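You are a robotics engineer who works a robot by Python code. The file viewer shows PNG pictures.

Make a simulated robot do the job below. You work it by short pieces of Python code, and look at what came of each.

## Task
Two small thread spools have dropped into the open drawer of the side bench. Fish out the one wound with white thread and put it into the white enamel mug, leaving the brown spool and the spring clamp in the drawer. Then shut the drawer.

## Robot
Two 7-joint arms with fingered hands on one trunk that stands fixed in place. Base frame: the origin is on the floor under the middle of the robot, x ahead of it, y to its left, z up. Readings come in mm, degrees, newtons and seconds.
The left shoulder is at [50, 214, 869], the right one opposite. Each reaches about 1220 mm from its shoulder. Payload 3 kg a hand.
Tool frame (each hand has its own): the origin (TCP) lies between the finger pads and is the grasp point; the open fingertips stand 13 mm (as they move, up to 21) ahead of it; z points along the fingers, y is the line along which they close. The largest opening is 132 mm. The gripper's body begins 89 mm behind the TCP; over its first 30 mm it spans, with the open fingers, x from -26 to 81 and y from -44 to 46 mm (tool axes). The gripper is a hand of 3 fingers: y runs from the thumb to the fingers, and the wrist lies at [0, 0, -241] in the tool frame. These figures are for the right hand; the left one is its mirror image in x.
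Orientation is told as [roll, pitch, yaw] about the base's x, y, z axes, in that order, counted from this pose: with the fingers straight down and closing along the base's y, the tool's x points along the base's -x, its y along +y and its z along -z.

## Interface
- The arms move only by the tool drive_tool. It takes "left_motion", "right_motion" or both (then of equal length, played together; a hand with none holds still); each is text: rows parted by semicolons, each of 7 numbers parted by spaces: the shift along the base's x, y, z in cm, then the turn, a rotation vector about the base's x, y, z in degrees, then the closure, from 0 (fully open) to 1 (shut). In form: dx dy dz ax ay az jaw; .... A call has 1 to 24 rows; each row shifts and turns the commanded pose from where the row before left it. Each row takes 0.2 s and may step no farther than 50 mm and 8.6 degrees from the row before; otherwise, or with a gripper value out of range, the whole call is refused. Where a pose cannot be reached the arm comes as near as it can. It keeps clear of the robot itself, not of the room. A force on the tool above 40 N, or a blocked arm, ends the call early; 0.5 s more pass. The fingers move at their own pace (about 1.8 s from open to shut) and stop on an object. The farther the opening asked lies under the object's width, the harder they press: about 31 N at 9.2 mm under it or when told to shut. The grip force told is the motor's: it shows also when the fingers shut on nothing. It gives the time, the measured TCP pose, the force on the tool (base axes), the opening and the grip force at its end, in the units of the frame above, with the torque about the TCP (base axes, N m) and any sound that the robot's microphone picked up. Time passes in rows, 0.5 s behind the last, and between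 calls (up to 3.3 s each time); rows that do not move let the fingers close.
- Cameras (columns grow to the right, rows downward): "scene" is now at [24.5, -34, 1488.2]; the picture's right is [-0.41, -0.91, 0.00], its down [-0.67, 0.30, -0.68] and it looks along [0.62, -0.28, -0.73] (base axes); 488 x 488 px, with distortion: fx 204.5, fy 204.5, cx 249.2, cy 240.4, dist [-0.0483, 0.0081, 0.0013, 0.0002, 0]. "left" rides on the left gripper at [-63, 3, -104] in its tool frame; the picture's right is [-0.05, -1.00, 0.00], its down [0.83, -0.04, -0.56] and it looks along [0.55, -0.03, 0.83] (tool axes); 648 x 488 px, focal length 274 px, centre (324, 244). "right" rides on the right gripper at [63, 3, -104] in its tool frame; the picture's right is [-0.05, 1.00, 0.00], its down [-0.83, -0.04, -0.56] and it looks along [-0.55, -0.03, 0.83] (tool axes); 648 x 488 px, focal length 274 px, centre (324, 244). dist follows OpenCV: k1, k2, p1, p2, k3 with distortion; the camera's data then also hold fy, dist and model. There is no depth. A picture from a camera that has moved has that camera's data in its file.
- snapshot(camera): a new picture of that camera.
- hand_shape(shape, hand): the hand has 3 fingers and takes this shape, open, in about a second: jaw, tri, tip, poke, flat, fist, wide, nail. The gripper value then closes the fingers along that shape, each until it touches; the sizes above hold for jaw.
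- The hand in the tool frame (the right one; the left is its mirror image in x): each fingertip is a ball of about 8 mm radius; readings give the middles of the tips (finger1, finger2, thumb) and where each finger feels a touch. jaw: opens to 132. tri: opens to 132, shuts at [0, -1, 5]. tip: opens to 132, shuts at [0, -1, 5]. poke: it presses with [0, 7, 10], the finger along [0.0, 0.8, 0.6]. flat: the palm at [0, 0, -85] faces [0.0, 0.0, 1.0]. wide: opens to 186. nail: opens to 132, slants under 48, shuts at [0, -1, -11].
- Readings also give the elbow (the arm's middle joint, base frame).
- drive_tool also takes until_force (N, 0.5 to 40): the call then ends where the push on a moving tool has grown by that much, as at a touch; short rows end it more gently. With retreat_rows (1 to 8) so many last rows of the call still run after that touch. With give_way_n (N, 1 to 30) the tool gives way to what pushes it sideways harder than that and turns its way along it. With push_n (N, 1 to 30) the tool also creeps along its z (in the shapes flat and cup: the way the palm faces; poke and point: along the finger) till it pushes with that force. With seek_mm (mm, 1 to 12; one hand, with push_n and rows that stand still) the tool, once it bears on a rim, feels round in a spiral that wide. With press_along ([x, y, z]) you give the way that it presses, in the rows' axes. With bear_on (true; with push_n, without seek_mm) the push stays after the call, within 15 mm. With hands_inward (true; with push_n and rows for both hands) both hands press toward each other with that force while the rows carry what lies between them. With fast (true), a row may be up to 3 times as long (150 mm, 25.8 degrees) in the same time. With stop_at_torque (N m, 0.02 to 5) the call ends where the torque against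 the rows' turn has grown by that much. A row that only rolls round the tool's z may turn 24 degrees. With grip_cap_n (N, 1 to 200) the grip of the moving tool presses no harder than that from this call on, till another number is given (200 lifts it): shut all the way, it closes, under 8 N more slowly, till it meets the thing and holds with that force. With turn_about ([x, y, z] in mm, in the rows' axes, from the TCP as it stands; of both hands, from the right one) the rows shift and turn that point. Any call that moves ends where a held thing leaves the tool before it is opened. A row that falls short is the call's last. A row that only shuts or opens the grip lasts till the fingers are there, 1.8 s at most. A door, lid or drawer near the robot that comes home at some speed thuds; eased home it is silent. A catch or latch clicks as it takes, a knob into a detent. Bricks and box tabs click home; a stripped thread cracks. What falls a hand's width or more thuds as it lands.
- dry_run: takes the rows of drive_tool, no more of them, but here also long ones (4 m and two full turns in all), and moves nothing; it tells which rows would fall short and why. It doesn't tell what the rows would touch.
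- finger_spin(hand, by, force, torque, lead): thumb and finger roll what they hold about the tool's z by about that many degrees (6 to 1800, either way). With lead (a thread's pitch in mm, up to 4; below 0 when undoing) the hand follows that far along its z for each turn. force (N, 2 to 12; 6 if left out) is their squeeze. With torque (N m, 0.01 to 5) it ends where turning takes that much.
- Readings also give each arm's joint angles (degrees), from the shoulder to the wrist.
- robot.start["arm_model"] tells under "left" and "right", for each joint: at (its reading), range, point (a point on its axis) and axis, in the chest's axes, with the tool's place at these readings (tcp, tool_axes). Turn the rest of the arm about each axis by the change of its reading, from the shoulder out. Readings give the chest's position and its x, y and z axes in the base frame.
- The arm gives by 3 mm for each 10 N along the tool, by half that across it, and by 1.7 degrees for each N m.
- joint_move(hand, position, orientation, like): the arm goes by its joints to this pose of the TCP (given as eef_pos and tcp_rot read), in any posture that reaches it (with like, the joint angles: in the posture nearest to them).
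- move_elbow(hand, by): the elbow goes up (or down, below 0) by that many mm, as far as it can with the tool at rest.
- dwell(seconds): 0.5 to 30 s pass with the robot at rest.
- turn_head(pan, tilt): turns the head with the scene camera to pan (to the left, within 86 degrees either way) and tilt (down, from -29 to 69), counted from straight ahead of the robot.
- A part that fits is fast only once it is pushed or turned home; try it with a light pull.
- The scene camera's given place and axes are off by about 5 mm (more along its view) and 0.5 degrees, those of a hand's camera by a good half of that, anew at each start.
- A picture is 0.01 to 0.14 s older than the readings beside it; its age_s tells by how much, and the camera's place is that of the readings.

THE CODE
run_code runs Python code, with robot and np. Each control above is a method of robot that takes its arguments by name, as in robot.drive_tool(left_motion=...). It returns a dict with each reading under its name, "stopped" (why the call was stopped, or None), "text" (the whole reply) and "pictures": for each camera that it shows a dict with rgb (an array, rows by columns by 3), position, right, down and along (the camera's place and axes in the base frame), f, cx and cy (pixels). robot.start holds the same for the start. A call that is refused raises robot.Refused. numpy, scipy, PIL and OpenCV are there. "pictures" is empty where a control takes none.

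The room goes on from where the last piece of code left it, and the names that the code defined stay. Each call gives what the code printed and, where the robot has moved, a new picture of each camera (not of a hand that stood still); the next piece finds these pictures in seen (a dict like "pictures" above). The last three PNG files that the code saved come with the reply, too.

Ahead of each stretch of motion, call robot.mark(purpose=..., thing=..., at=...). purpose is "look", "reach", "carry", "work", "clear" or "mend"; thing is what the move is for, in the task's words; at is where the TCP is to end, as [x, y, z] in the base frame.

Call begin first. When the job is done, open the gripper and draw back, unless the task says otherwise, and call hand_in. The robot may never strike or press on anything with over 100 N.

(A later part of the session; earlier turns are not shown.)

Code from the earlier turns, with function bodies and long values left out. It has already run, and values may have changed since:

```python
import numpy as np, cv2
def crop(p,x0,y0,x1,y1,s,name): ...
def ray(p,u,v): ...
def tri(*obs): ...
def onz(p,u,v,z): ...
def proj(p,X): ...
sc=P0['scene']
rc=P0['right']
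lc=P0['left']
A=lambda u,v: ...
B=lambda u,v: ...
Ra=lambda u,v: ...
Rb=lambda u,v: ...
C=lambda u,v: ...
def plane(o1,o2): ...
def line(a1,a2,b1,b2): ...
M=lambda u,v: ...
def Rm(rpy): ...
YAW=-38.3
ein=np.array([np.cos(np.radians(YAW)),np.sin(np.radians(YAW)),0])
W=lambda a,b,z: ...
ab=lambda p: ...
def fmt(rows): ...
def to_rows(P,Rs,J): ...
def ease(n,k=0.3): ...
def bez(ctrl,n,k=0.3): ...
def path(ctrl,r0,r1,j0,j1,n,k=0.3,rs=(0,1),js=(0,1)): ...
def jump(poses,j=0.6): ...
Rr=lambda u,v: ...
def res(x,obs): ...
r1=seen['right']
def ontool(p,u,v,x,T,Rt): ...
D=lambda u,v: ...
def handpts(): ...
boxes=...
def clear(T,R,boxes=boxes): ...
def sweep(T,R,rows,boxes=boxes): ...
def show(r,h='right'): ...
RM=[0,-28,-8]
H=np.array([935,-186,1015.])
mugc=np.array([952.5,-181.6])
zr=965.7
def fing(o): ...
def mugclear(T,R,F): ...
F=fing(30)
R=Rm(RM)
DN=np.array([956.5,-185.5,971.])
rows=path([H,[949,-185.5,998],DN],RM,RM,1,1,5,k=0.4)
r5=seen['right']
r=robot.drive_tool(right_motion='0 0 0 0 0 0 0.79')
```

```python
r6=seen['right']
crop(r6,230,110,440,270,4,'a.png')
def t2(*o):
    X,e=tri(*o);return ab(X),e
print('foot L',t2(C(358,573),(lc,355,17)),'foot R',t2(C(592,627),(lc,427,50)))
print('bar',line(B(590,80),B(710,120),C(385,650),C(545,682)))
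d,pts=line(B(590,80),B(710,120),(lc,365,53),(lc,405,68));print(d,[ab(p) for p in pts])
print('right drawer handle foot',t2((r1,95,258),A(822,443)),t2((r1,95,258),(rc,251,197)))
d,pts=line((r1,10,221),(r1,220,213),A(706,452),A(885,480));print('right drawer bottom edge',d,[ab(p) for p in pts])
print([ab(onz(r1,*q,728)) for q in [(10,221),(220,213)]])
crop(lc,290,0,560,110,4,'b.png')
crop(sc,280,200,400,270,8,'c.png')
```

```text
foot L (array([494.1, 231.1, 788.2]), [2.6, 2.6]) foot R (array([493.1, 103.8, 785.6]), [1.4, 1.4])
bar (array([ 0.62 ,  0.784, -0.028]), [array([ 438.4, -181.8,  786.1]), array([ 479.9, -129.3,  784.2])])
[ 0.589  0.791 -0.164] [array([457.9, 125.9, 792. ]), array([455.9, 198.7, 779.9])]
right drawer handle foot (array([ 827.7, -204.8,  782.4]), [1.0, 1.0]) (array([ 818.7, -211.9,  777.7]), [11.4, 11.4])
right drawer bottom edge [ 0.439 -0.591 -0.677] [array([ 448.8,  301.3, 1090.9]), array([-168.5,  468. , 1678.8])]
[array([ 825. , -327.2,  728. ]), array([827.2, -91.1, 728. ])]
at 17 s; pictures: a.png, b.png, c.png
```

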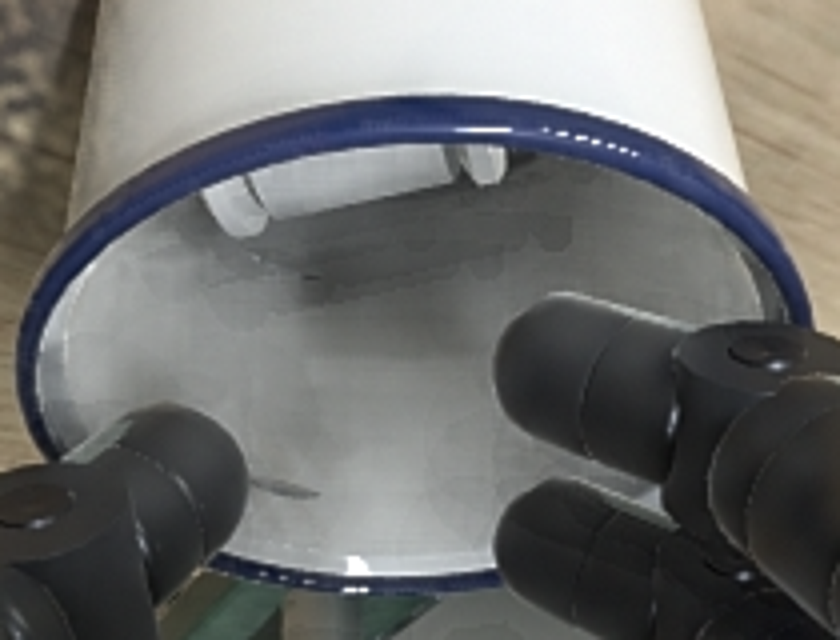

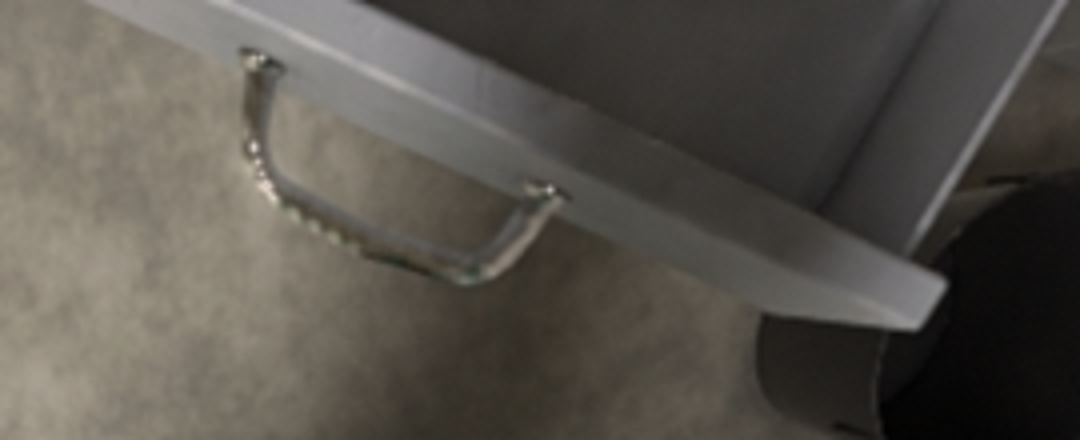

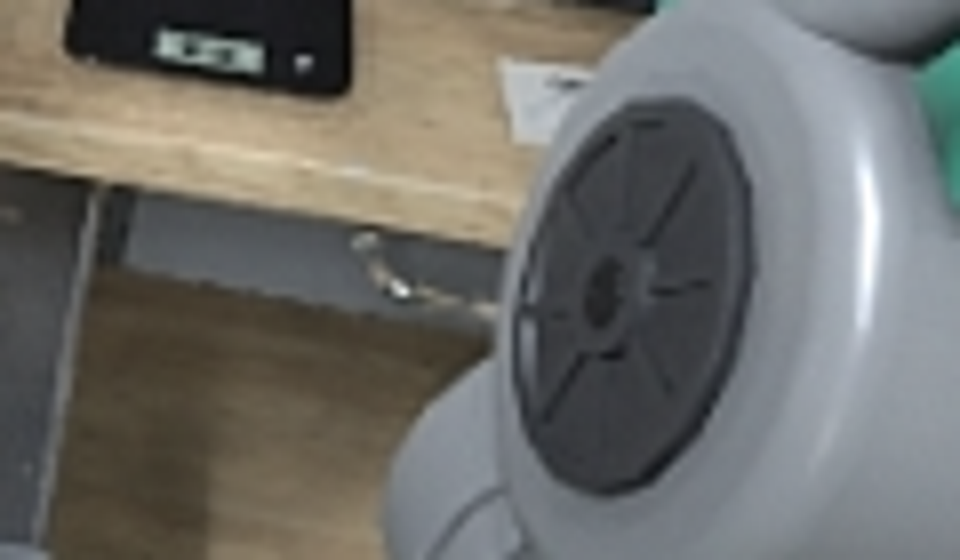

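```python
UP=np.array([925,-183,1030.])
def plan(b,z,a0,a1,p0_,p1_,yaw=YAW):
    Ra_=[0,p0_,yaw];Rb_=[0,p1_,yaw]
    P1=W(a0,b,z);P2=W(a1,b,z)
    rows=path([DN,DN-150*Rm(RM)[:,2],W(560,(b+440)/2,1080),W(a0-60,b,1000),W(a0-45,b,z+40),P1],RM,Ra_,.79,1,19,k=.2,rs=(.1,.9),js=(.2,.7))
    rows+=path([P1,P2],Ra_,Rb_,1,1,5,k=.01)
    return rows
for nm,args in {'left of handle':(295,768,470,815,-45,-52),'left of handle 35':(295,768,470,815,-35,-52),'right of handle':(35,768,470,815,-30,-52),'right 45':(35,768,470,815,-45,-52),'handle':(165,775,420,770,-25,-25),'handle45':(165,775,420,770,-45,-45)}.items():
    print(nm,robot.dry_run(right_motion=fmt(plan(*args)))['text'].split('\n')[0])
pl=np.array(r['left_eef_pos']);rl=r['left_tcp_rot']
for b in (35,165,295):
  for pt in (-35,-50):
    rows=path([pl,W(380,b,950),W(470,b,768)],rl,[0,pt,YAW],0,1,16)+path([W(470,b,768),W(815,b,768)],[0,pt,YAW],[0,-52,YAW],1,1,8,k=.01)
    print('LEFT',b,pt,robot.dry_run(left_motion=fmt(rows))['text'].split('\n')[0])
```

```text
left of handle right hand would fall short: row 7, 8, 9, 10, 11, 12, 13, 14, 15, 16, 17, 18, 19, 20, 21, 22, 23, 24 (row 7: the arm would meet the other arm; short by 37.0 mm and 2.0 degrees; another posture of the arm reaches the last pose)
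left of handle 35 right hand would fall short: row 7, 8, 9, 10, 11, 12, 13, 14, 15, 16, 17, 18, 19, 20, 21, 22, 23, 24 (row 7: the arm would meet the other arm; short by 28.0 mm and 2.0 degrees; another posture of the arm reaches the last pose)
right of handle right hand would fall short: row 11, 12, 13, 14, 15, 16, 17, 18, 19, 20, 21, 22, 23 (row 11: the arm would meet the other arm; short by 47.0 mm and 2.0 degrees; another posture of the arm reaches the last pose)
right 45 right hand would fall short: row 9, 10, 11, 12, 13, 14, 15, 16, 17, 18, 19, 20, 21, 22, 23, 24 (row 9: the arm would meet the other arm; short by 25.0 mm and 1.0 degrees; another posture of the arm reaches the last pose)
handle right hand would fall short: row 7, 8, 9, 10, 11, 12, 13, 14, 15, 16, 17, 18, 19, 20, 21, 22, 23, 24 (row 7: the arm would meet the other arm; short by 45.0 mm and 2.0 degrees; another posture of the arm reaches the last pose)
handle45 right hand would fall short: row 9, 10, 11, 12, 13, 14, 15, 16, 17, 18, 19, 20, 21, 22, 23, 24 (row 9: the arm would meet the other arm; short by 41.0 mm and 2.0 degrees; another posture of the arm reaches the last pose)
LEFT 35 -35 left hand would fall short: row 6, 7, 8, 9, 10, 11, 12, 13, 14, 15, 16, 17, 18, 19, 20, 21, 22, 23, 24 (row 6: the arm would meet the other arm; short by 38.0 mm and 3.0 degrees; no clear posture reaches the last pose from here; it does with the tool turned by [-14.0, 12.0, -24.0] degrees about the base axes)
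LEFT 35 -50 left hand would fall short: row 6, 7, 8, 9, 10, 11, 12, 13, 14, 15, 16, 17, 18, 19, 20, 21, 22, 23, 24 (row 6: the arm would meet the other arm; short by 38.0 mm and 4.0 degrees; no clear posture reaches the last pose from here; it does with the tool turned by [-14.0, 12.0, -24.0] degrees about the base axes)
LEFT 165 -35 left hand would fall short: row 23, 24 (row 23: the arm would meet the other arm; short by 22.0 mm and 1.0 degrees; no clear posture reaches the last pose from here; it does with the tool turned by [-7.0, 6.0, -12.0] degrees about the base axes)
LEFT 165 -50 left hand would fall short: row 11, 12, 13, 14, 15, 19, 20, 21, 22, 23, 24 (row 11: joint 4 at its end (1 is at the shoulder); short by 22.0 mm and 3.0 degrees; no clear posture reaches the last pose from here; it does with the tool turned by [-7.0, 6.0, -12.0] degrees about the base axes)
LEFT 295 -35 every row is in reach
LEFT 295 -50 left hand would fall short: row 11, 12, 13, 14 (row 11: joint 4 at its end (1 is at the shoulder); short by 11.0 mm and 1.0 degrees; another posture of the arm reaches the last pose)
at 17 s; pictures: scene
```

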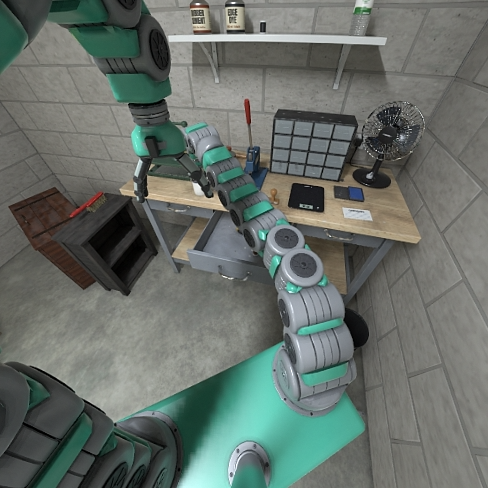

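```python
PK=np.array([520,-460,1120.]);RK=[0,-10,-25]
zm=Rm(RM)[:,2]
rowsW=path([DN,DN+np.array([-35,0,130]),[760,-290,1100],PK],RM,RK,.79,0,17,k=.3,rs=(.15,1),js=(.25,.9))
print(robot.dry_run(right_motion=fmt(rowsW))['text'])
T=DN.copy();F=fing(28)
for w in rowsW[:6]:
    T=T+np.array(w[:3])*10;print(T.round(0),round(w[6],2),round(mugclear(T,Rm(RM),F),1))
```

```text
every row is in reach
right fingertips at the last pose, as now bent (base frame): [[519.0, -436.0, 1112.0], [540.0, -446.0, 1116.0], [511.0, -481.0, 1115.0]]
[ 955. -186.  976.] 0.79 5.5
[ 951. -186.  989.] 0.79 13.7
[ 940. -189. 1010.] 0.79 27.5
[ 921. -198. 1034.] 0.79 48.2
[ 890. -214. 1058.] 0.74 76.3
[ 852. -236. 1076.] 0.66 111.5
at 17 s; pictures: scene
```

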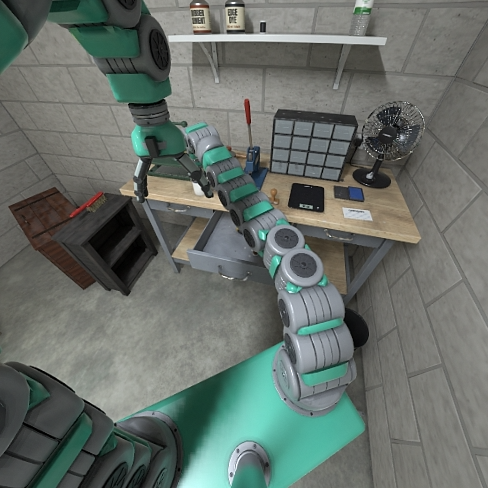

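```python
robot.mark(purpose='clear',thing='white enamel mug',at=[float(x) for x in PK])
r=robot.drive_tool(right_motion=fmt(rowsW));show(r)
pl=np.array(r['left_eef_pos']);rl=r['left_tcp_rot']
for b in (165,280,295):
  for pt in (-30,-35,-40):
    rows=path([pl,W(400,b,950),W(420,b,790),W(470,b,768)],rl,[0,pt,YAW],0,1,16)+path([W(470,b,768),W(820,b,768)],[0,pt,YAW],[0,-52,YAW],1,1,8,k=.01,rs=(0,.7))
    print('LEFT',b,pt,robot.dry_run(left_motion=fmt(rows))['text'].split('\n')[0])
```

```text
stopped None t 21.1
right_eef_pos [520.3, -460.6, 1120.4]
right_tcp_rot [-0.2, -10.1, -24.9]
right_ft_force [0.1, -1.5, -0.7]
right_torque [0.03, -0.02, 0.02]
right_gripper_width 126.4
right_finger_force 0.0
right_shape jaw
right_fingertips [[12.0, 73.6, 4.8], [-12.2, 72.9, 5.0], [0.3, -73.2, 5.2]]
right_joint angles [44.7, 3.4, -11.9, 19.5, 26.0, 27.1, -105.2]
right_elbow [280.9, -283.7, 1447.7]
right joints allow a turn about the tool's z of [290.0, -90.0]
LEFT 165 -30 every row is in reach
LEFT 165 -35 every row is in reach
LEFT 165 -40 left hand would fall short: row 13 (row 13: joint 4 at its end (1 is at the shoulder); short by 21.0 mm and 2.0 degrees; another posture of the arm reaches the last pose)
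LEFT 280 -30 every row is in reach
LEFT 280 -35 every row is in reach
LEFT 280 -40 every row is in reach
LEFT 295 -30 every row is in reach
LEFT 295 -35 every row is in reach
LEFT 295 -40 every row is in reach
at 21 s; pictures: scene, right
```

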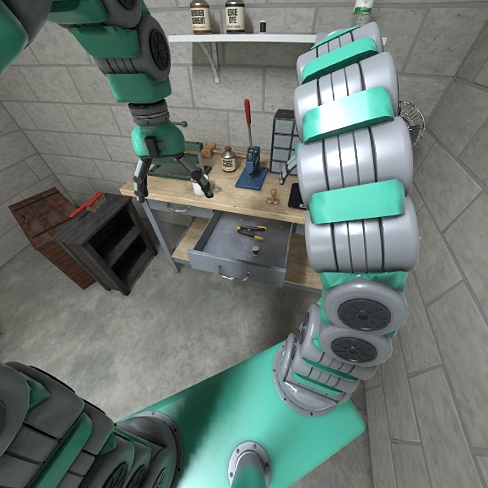

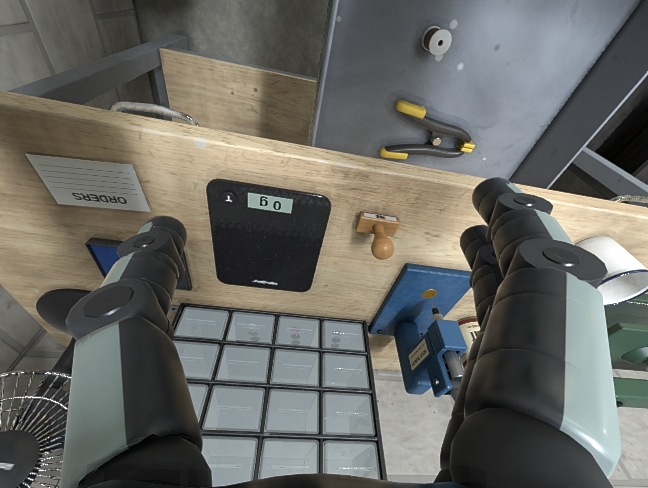

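```python
def handL():
    out=[]
    def cap(a,b,ra,rb):
        for t in np.linspace(0,1,6): out.append(list(np.array(a)*(1-t)+np.array(b)*t)+[ra*(1-t)+rb*t])
    for ch in ([(0,-10,4),(0,-22,-19),(0,-46,-46),(0,-33,-92)],[(12,9,5),(12,22,-18),(12,36,-47),(12,33,-92)],[(-12,9,5),(-12,22,-18),(-12,36,-47),(-12,33,-92)]):
        for (a,b),(ra,rb) in zip(zip(ch,ch[1:]),[(8,10),(10,11),(11,13)]): cap(a,b,ra,rb)
    for x in (-81,-60,-40,0,28):
        for y in (-46,0,46):
            for z in (-89,-104,-119): out.append([x,y,z,0])
    return np.array(out,float)
HP=handL()
bP=303;zP=768
def tipahead(pt):
    R=Rm([0,pt,YAW]);return max((R@np.array(t))@ein for t in [(12,9,5),(-12,9,5),(0,-10,4)])+8
PA=-40;PB=-72
a_c=495-tipahead(PA);a_s=826-tipahead(PB);print(a_c,a_s)
S0=W(a_c-20,bP,zP)
rowsA=path([pl,W(390,bP-20,980),W(410,bP,810),S0],rl,[0,PA,YAW],0,.97,15,k=.3,rs=(0,.9),js=(0,.75))
bx={'front':([494,-41,728],[513,365,844]),'handle':([450,98,780],[495,238,793]),'bench':boxes['bench']}
print(sweep(pl,Rm(rl),rowsA,bx))
S1=W(a_s-15,bP,zP)
rowsB=path([S0,S1],[0,PA,YAW],[0,PB,YAW],.97,.97,20,k=.3,rs=(0.1,.9))
print(sweep(S0,Rm([0,PA,YAW]),rowsB+[list(ein*2.2)+[0,0,0,.97]],{'bench':boxes['bench']}))
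rb=path([S0,S1],[0,PA,YAW],[0,PB,YAW],.97,.97,8,k=.01,rs=(0.1,.9))+[list(ein*2.5)+[0,0,0,.97]]
print(robot.dry_run(left_motion=fmt(rowsA+rb))['text'])
```

```text
474.59352863413955 809.5365134860249
{'front': 19.0, 'handle': 21.9, 'bench': 312.0}
{'bench': 22.1}
left hand would fall short: row 11, 12 (row 11: joint 4 at its end (1 is at the shoulder); short by 23.0 mm and 3.0 degrees; another posture of the arm reaches the last pose)
left fingertips at the last pose, as now bent (base frame): [[884.0, -217.0, 778.0], [878.0, -212.0, 756.0], [788.0, -331.0, 767.0]]
at 21 s; pictures: scene
```

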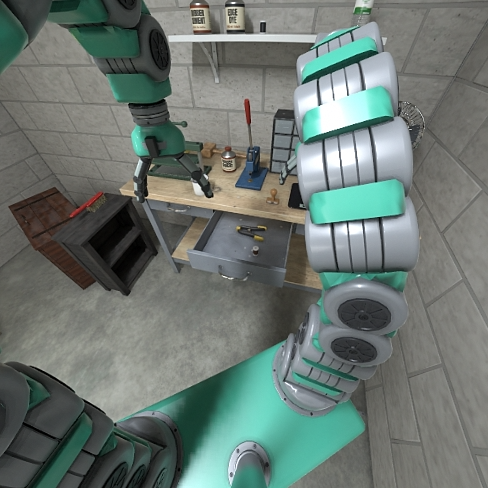

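```python
for PA in (-35,-30):
    a_c=495-tipahead(PA)
    S0=W(a_c-18,bP,zP)
    rowsA=path([pl,W(420,bP-20,1000),W(432,bP,820),S0],rl,[0,PA,YAW],0,.97,15,k=.3,rs=(0,1),js=(0,.75))
    rb=path([S0,S1],[0,PA,YAW],[0,PB,YAW],.97,.97,8,k=.01,rs=(0.1,.9))+[list(ein*2.5)+[0,0,0,.97]]
    t=robot.dry_run(left_motion=fmt(rowsA+rb))['text'].split('\n')[0]
    print(PA,sweep(pl,Rm(rl),rowsA,bx),t,np.abs(np.linalg.norm(np.array(rowsA)[:,:3],axis=1)).max())
    if t.startswith('every'): break
```

```text
-35 {'front': 17.0, 'handle': 19.4, 'bench': 307.5} every row is in reach 4.541622834195351
at 21 s; pictures: scene
```

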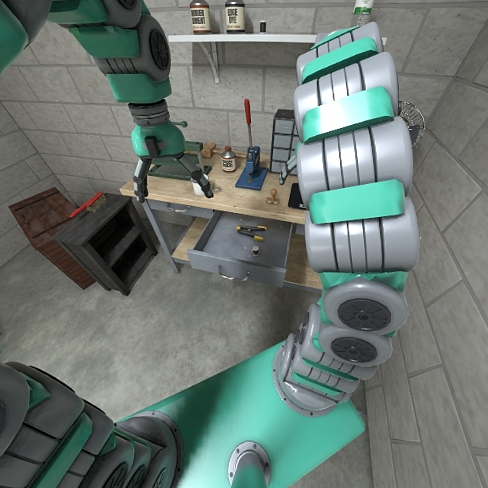

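```python
robot.mark(purpose='reach',thing='drawer',at=[float(x) for x in S0.round(0)])
r=robot.drive_tool(left_motion=fmt(rowsA));show(r,'left');print(ab(np.array(r['left_eef_pos'])),ab(S0))
```

```text
stopped None t 24.5
left_eef_pos [546.1, -45.2, 767.0]
left_tcp_rot [0.4, -34.9, -38.5]
left_ft_force [-0.3, -0.1, -0.1]
left_torque [-0.02, 0.01, 0.01]
left_gripper_width 4.3
left_finger_force 0.1
left_shape jaw
left_fingertips [[-12.1, 10.1, 5.3], [11.9, 10.1, 5.3], [-0.2, -11.3, 3.5]]
left_joint angles [-22.6, 10.7, 0.3, 35.4, -18.1, -9.5, 92.3]
left_elbow [380.6, 77.8, 1247.7]
left joints allow a turn about the tool's z of [340.0, -180.0]
[456.6 303.  767. ] [456.3 303.  768. ]
at 25 s; pictures: scene, right, left
```

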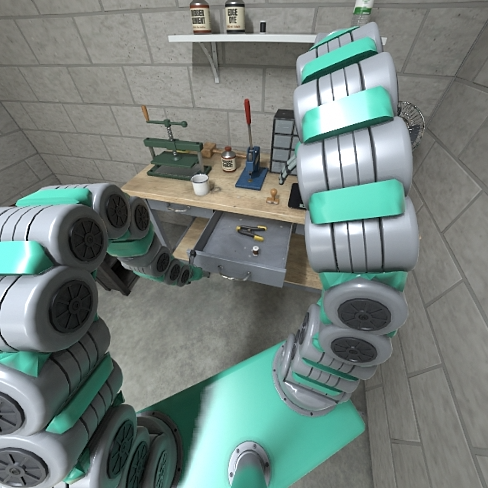

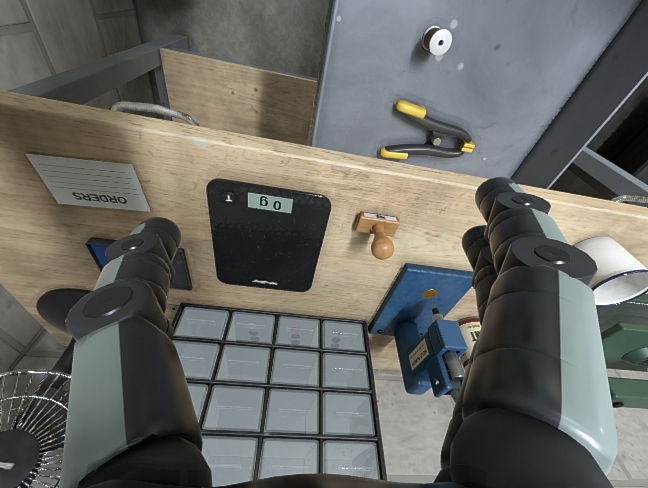

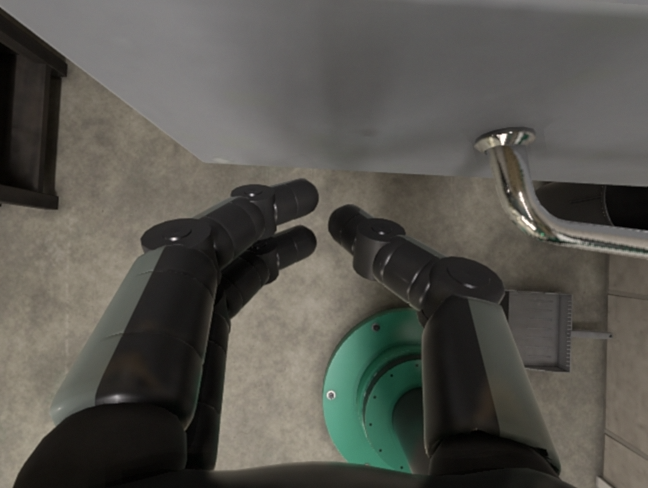

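```python
S1=W(a_s-20,bP,zP)
rowsB=path([S0,S1],[0,PA,YAW],[0,PB,YAW],.97,.97,21,k=.33,rs=(0.1,.9))
t=robot.dry_run(left_motion=fmt(rowsB))['text'].split('\n')[0];print(t)
if t.startswith('every'):
    robot.mark(purpose='work',thing='drawer',at=[float(x) for x in W(a_s,bP,zP).round(0)])
    r=robot.drive_tool(left_motion=fmt(rowsB));show(r,'left');print(ab(np.array(r['left_eef_pos'])),ab(S1))
```

```text
every row is in reach
stopped None t 29.1
left_eef_pos [807.5, -250.6, 770.3]
left_tcp_rot [0.4, -72.0, -38.9]
left_ft_force [-2.5, 1.4, -1.1]
left_torque [-0.03, 0.03, 0.02]
left_gripper_width 4.2
left_finger_force 0.0
left_shape jaw
left_fingertips [[-11.9, 12.5, 5.3], [11.9, 10.1, 5.3], [-0.2, -11.3, 3.5]]
left_touch [[-16.5, 10.8, 15.1], None, None]
left_joint angles [-29.5, 23.0, 1.6, 21.9, -14.5, -16.4, 94.6]
left_elbow [489.6, -15.1, 1075.0]
left joints allow a turn about the tool's z of [270.0, -80.0]
>> left_touch: [[-16.5, 10.8, 15.1], -, -]
[789.  303.8 770.3] [789.5 303.  768. ]
at 29 s; pictures: scene, left
```

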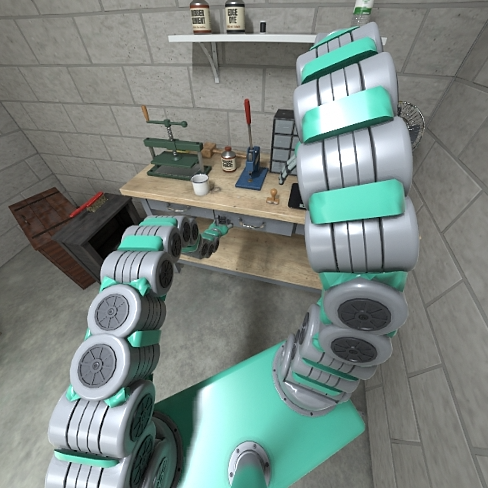

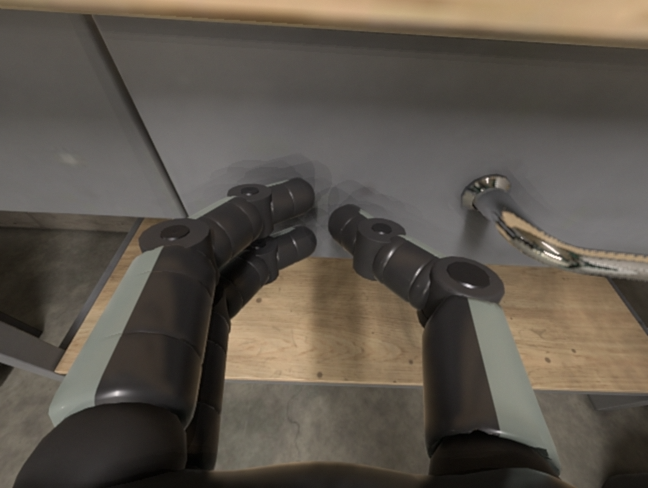

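```python
rows=[list(ein*0.4)+[0,0,0,.97]]*8
r=robot.drive_tool(left_motion=fmt(rows),until_force=7);show(r,'left');print(ab(np.array(r['left_eef_pos'])));print(r['text'][-400:])
```

```text
stopped stopped in row 8 (left hand): the force on the tool changed by as much as was asked; the commanded pose now lies on the row's line, as far along as the tool got t 31.5
left_eef_pos [831.0, -266.2, 768.8]
left_tcp_rot [0.4, -72.0, -38.9]
left_ft_force [-2.1, 2.9, 0.5]
left_torque [-0.03, -0.02, 0.06]
left_gripper_width 4.3
left_finger_force 0.0
left_shape jaw
left_fingertips [[-11.7, 9.1, 4.8], [11.9, 10.1, 5.3], [-0.2, -11.3, 3.5]]
left_touch [[-15.9, 6.9, 13.5], None, None]
left_joint angles [-29.7, 24.0, 1.3, 19.8, -14.9, -14.6, 96.5]
left_elbow [494.0, -25.2, 1059.9]
left joints allow a turn about the tool's z of [270.0, -70.0]
>> left_touch: [[-15.9, 6.9, 13.5], -, -]
>> heard: click
[817.1 306.1 768.8]
ight_elbow: [284.1, -286.4, 1445.1]
left joints allow a turn about the tool's z of: [270.0, -70.0]
chest position: [0.1, 0.8, 953.4]
chest axes: [[1.0, 0.0, 0.0], [0.0, 1.0, 0.0], [0.0, 0.0, 1.0]]
head pan, tilt: [-24.5, 47.3]
heard: click
stopped in row 8 (left hand): the force on the tool changed by as much as was asked; the commanded pose now lies on the row's line, as far along as the tool got
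at 31 s; pictures: scene, left
```

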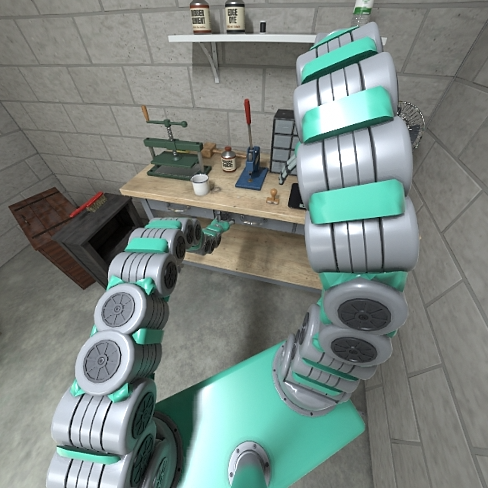

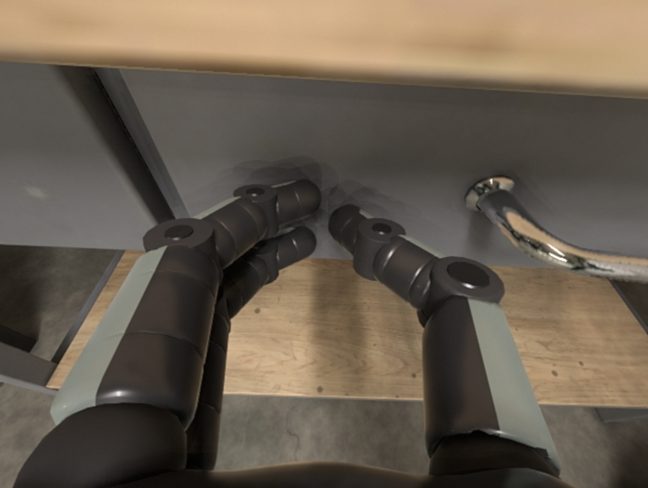

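```python
pc=np.array(r['left_eef_pos'])
E=W(610,330,850)
rows=path([pc,pc-130*ein,E],[0,PB,YAW],[0,-55,YAW],.97,0,11,k=.35,rs=(.3,1),js=(.3,.8))
t=robot.dry_run(left_motion=fmt(rows))['text'].split('\n')[0];print(t,sweep(pc,Rm([0,PB,YAW]),rows,{'bench':boxes['bench']}))
if t.startswith('every'):
    robot.mark(purpose='clear',thing='drawer',at=[float(x) for x in E.round(0)])
    r=robot.drive_tool(left_motion=fmt(rows));show(r,'left')
```

```text
every row is in reach {'bench': 22.9}
stopped None t 34.2
left_eef_pos [683.8, -122.9, 849.5]
left_tcp_rot [0.3, -55.4, -38.3]
left_ft_force [-0.6, -0.3, 0.2]
left_torque [0.01, 0.01, -0.02]
left_gripper_width 101.9
left_finger_force 0.1
left_shape jaw
left_fingertips [[-12.2, 65.2, 4.6], [12.1, 64.9, 5.5], [0.4, -65.3, 3.7]]
left_joint angles [-23.5, 12.6, 3.3, 31.0, -20.5, -12.2, 91.4]
left_elbow [416.4, 81.2, 1237.9]
left joints allow a turn about the tool's z of [330.0, -160.0]
at 34 s; pictures: scene, left
```

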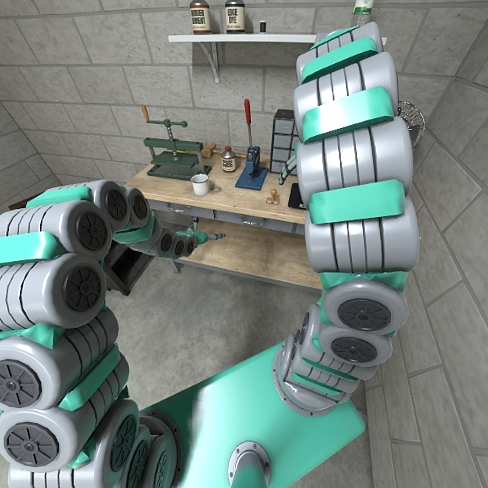

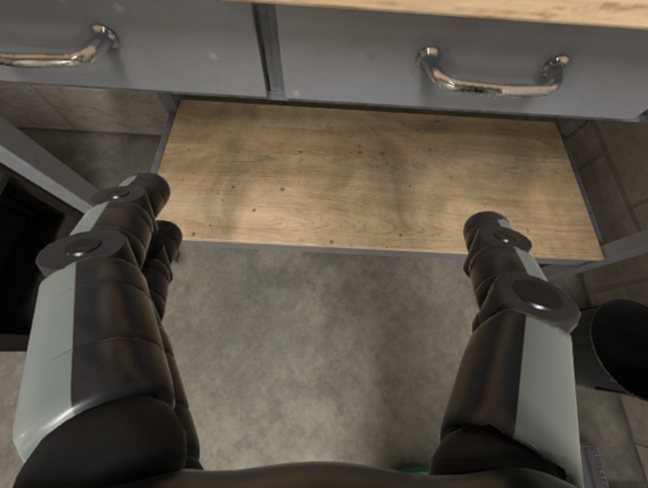

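```python
l=robot.snapshot(camera='left')['pictures']['left'];s=robot.snapshot(camera='scene')['pictures']['scene']
crop(l,0,0,648,140,2,'a.png');crop(s,150,150,310,260,6,'b.png')
print('handle feet: neighbour',ab(onz(l,104,36,786)),'this drawer',ab(onz(l,429,56,786)),ab(onz(l,558,66,786)))
print('mug rim projects to',proj(s,[952.5,-181.6,966]))
```

```text
handle feet: neighbour [826.5 534.6 786. ] this drawer [827.4 232.8 786. ] [824.9 108.4 786. ]
mug rim projects to [198.26309631 177.17104951]
at 34 s; pictures: a.png, b.png
```

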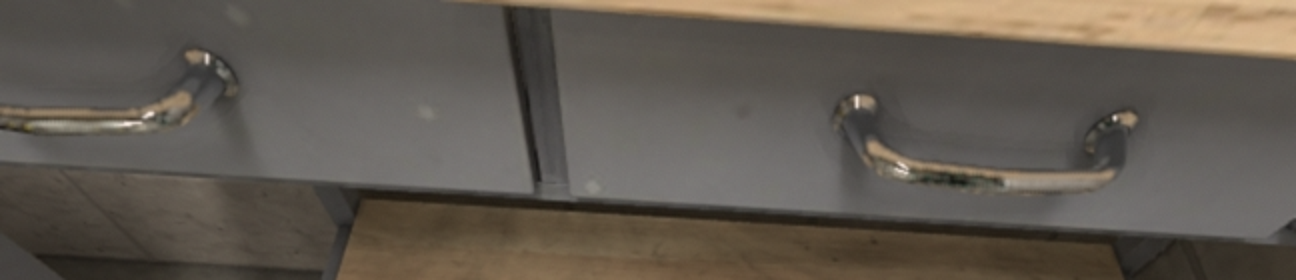

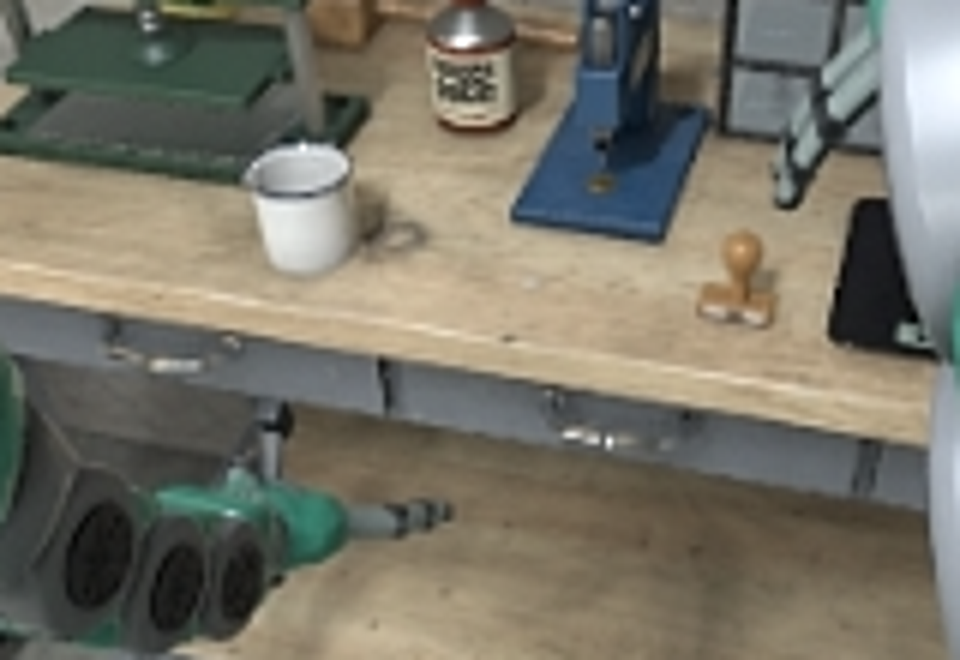

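Request:
hand_in()

```text
Handed in.
```

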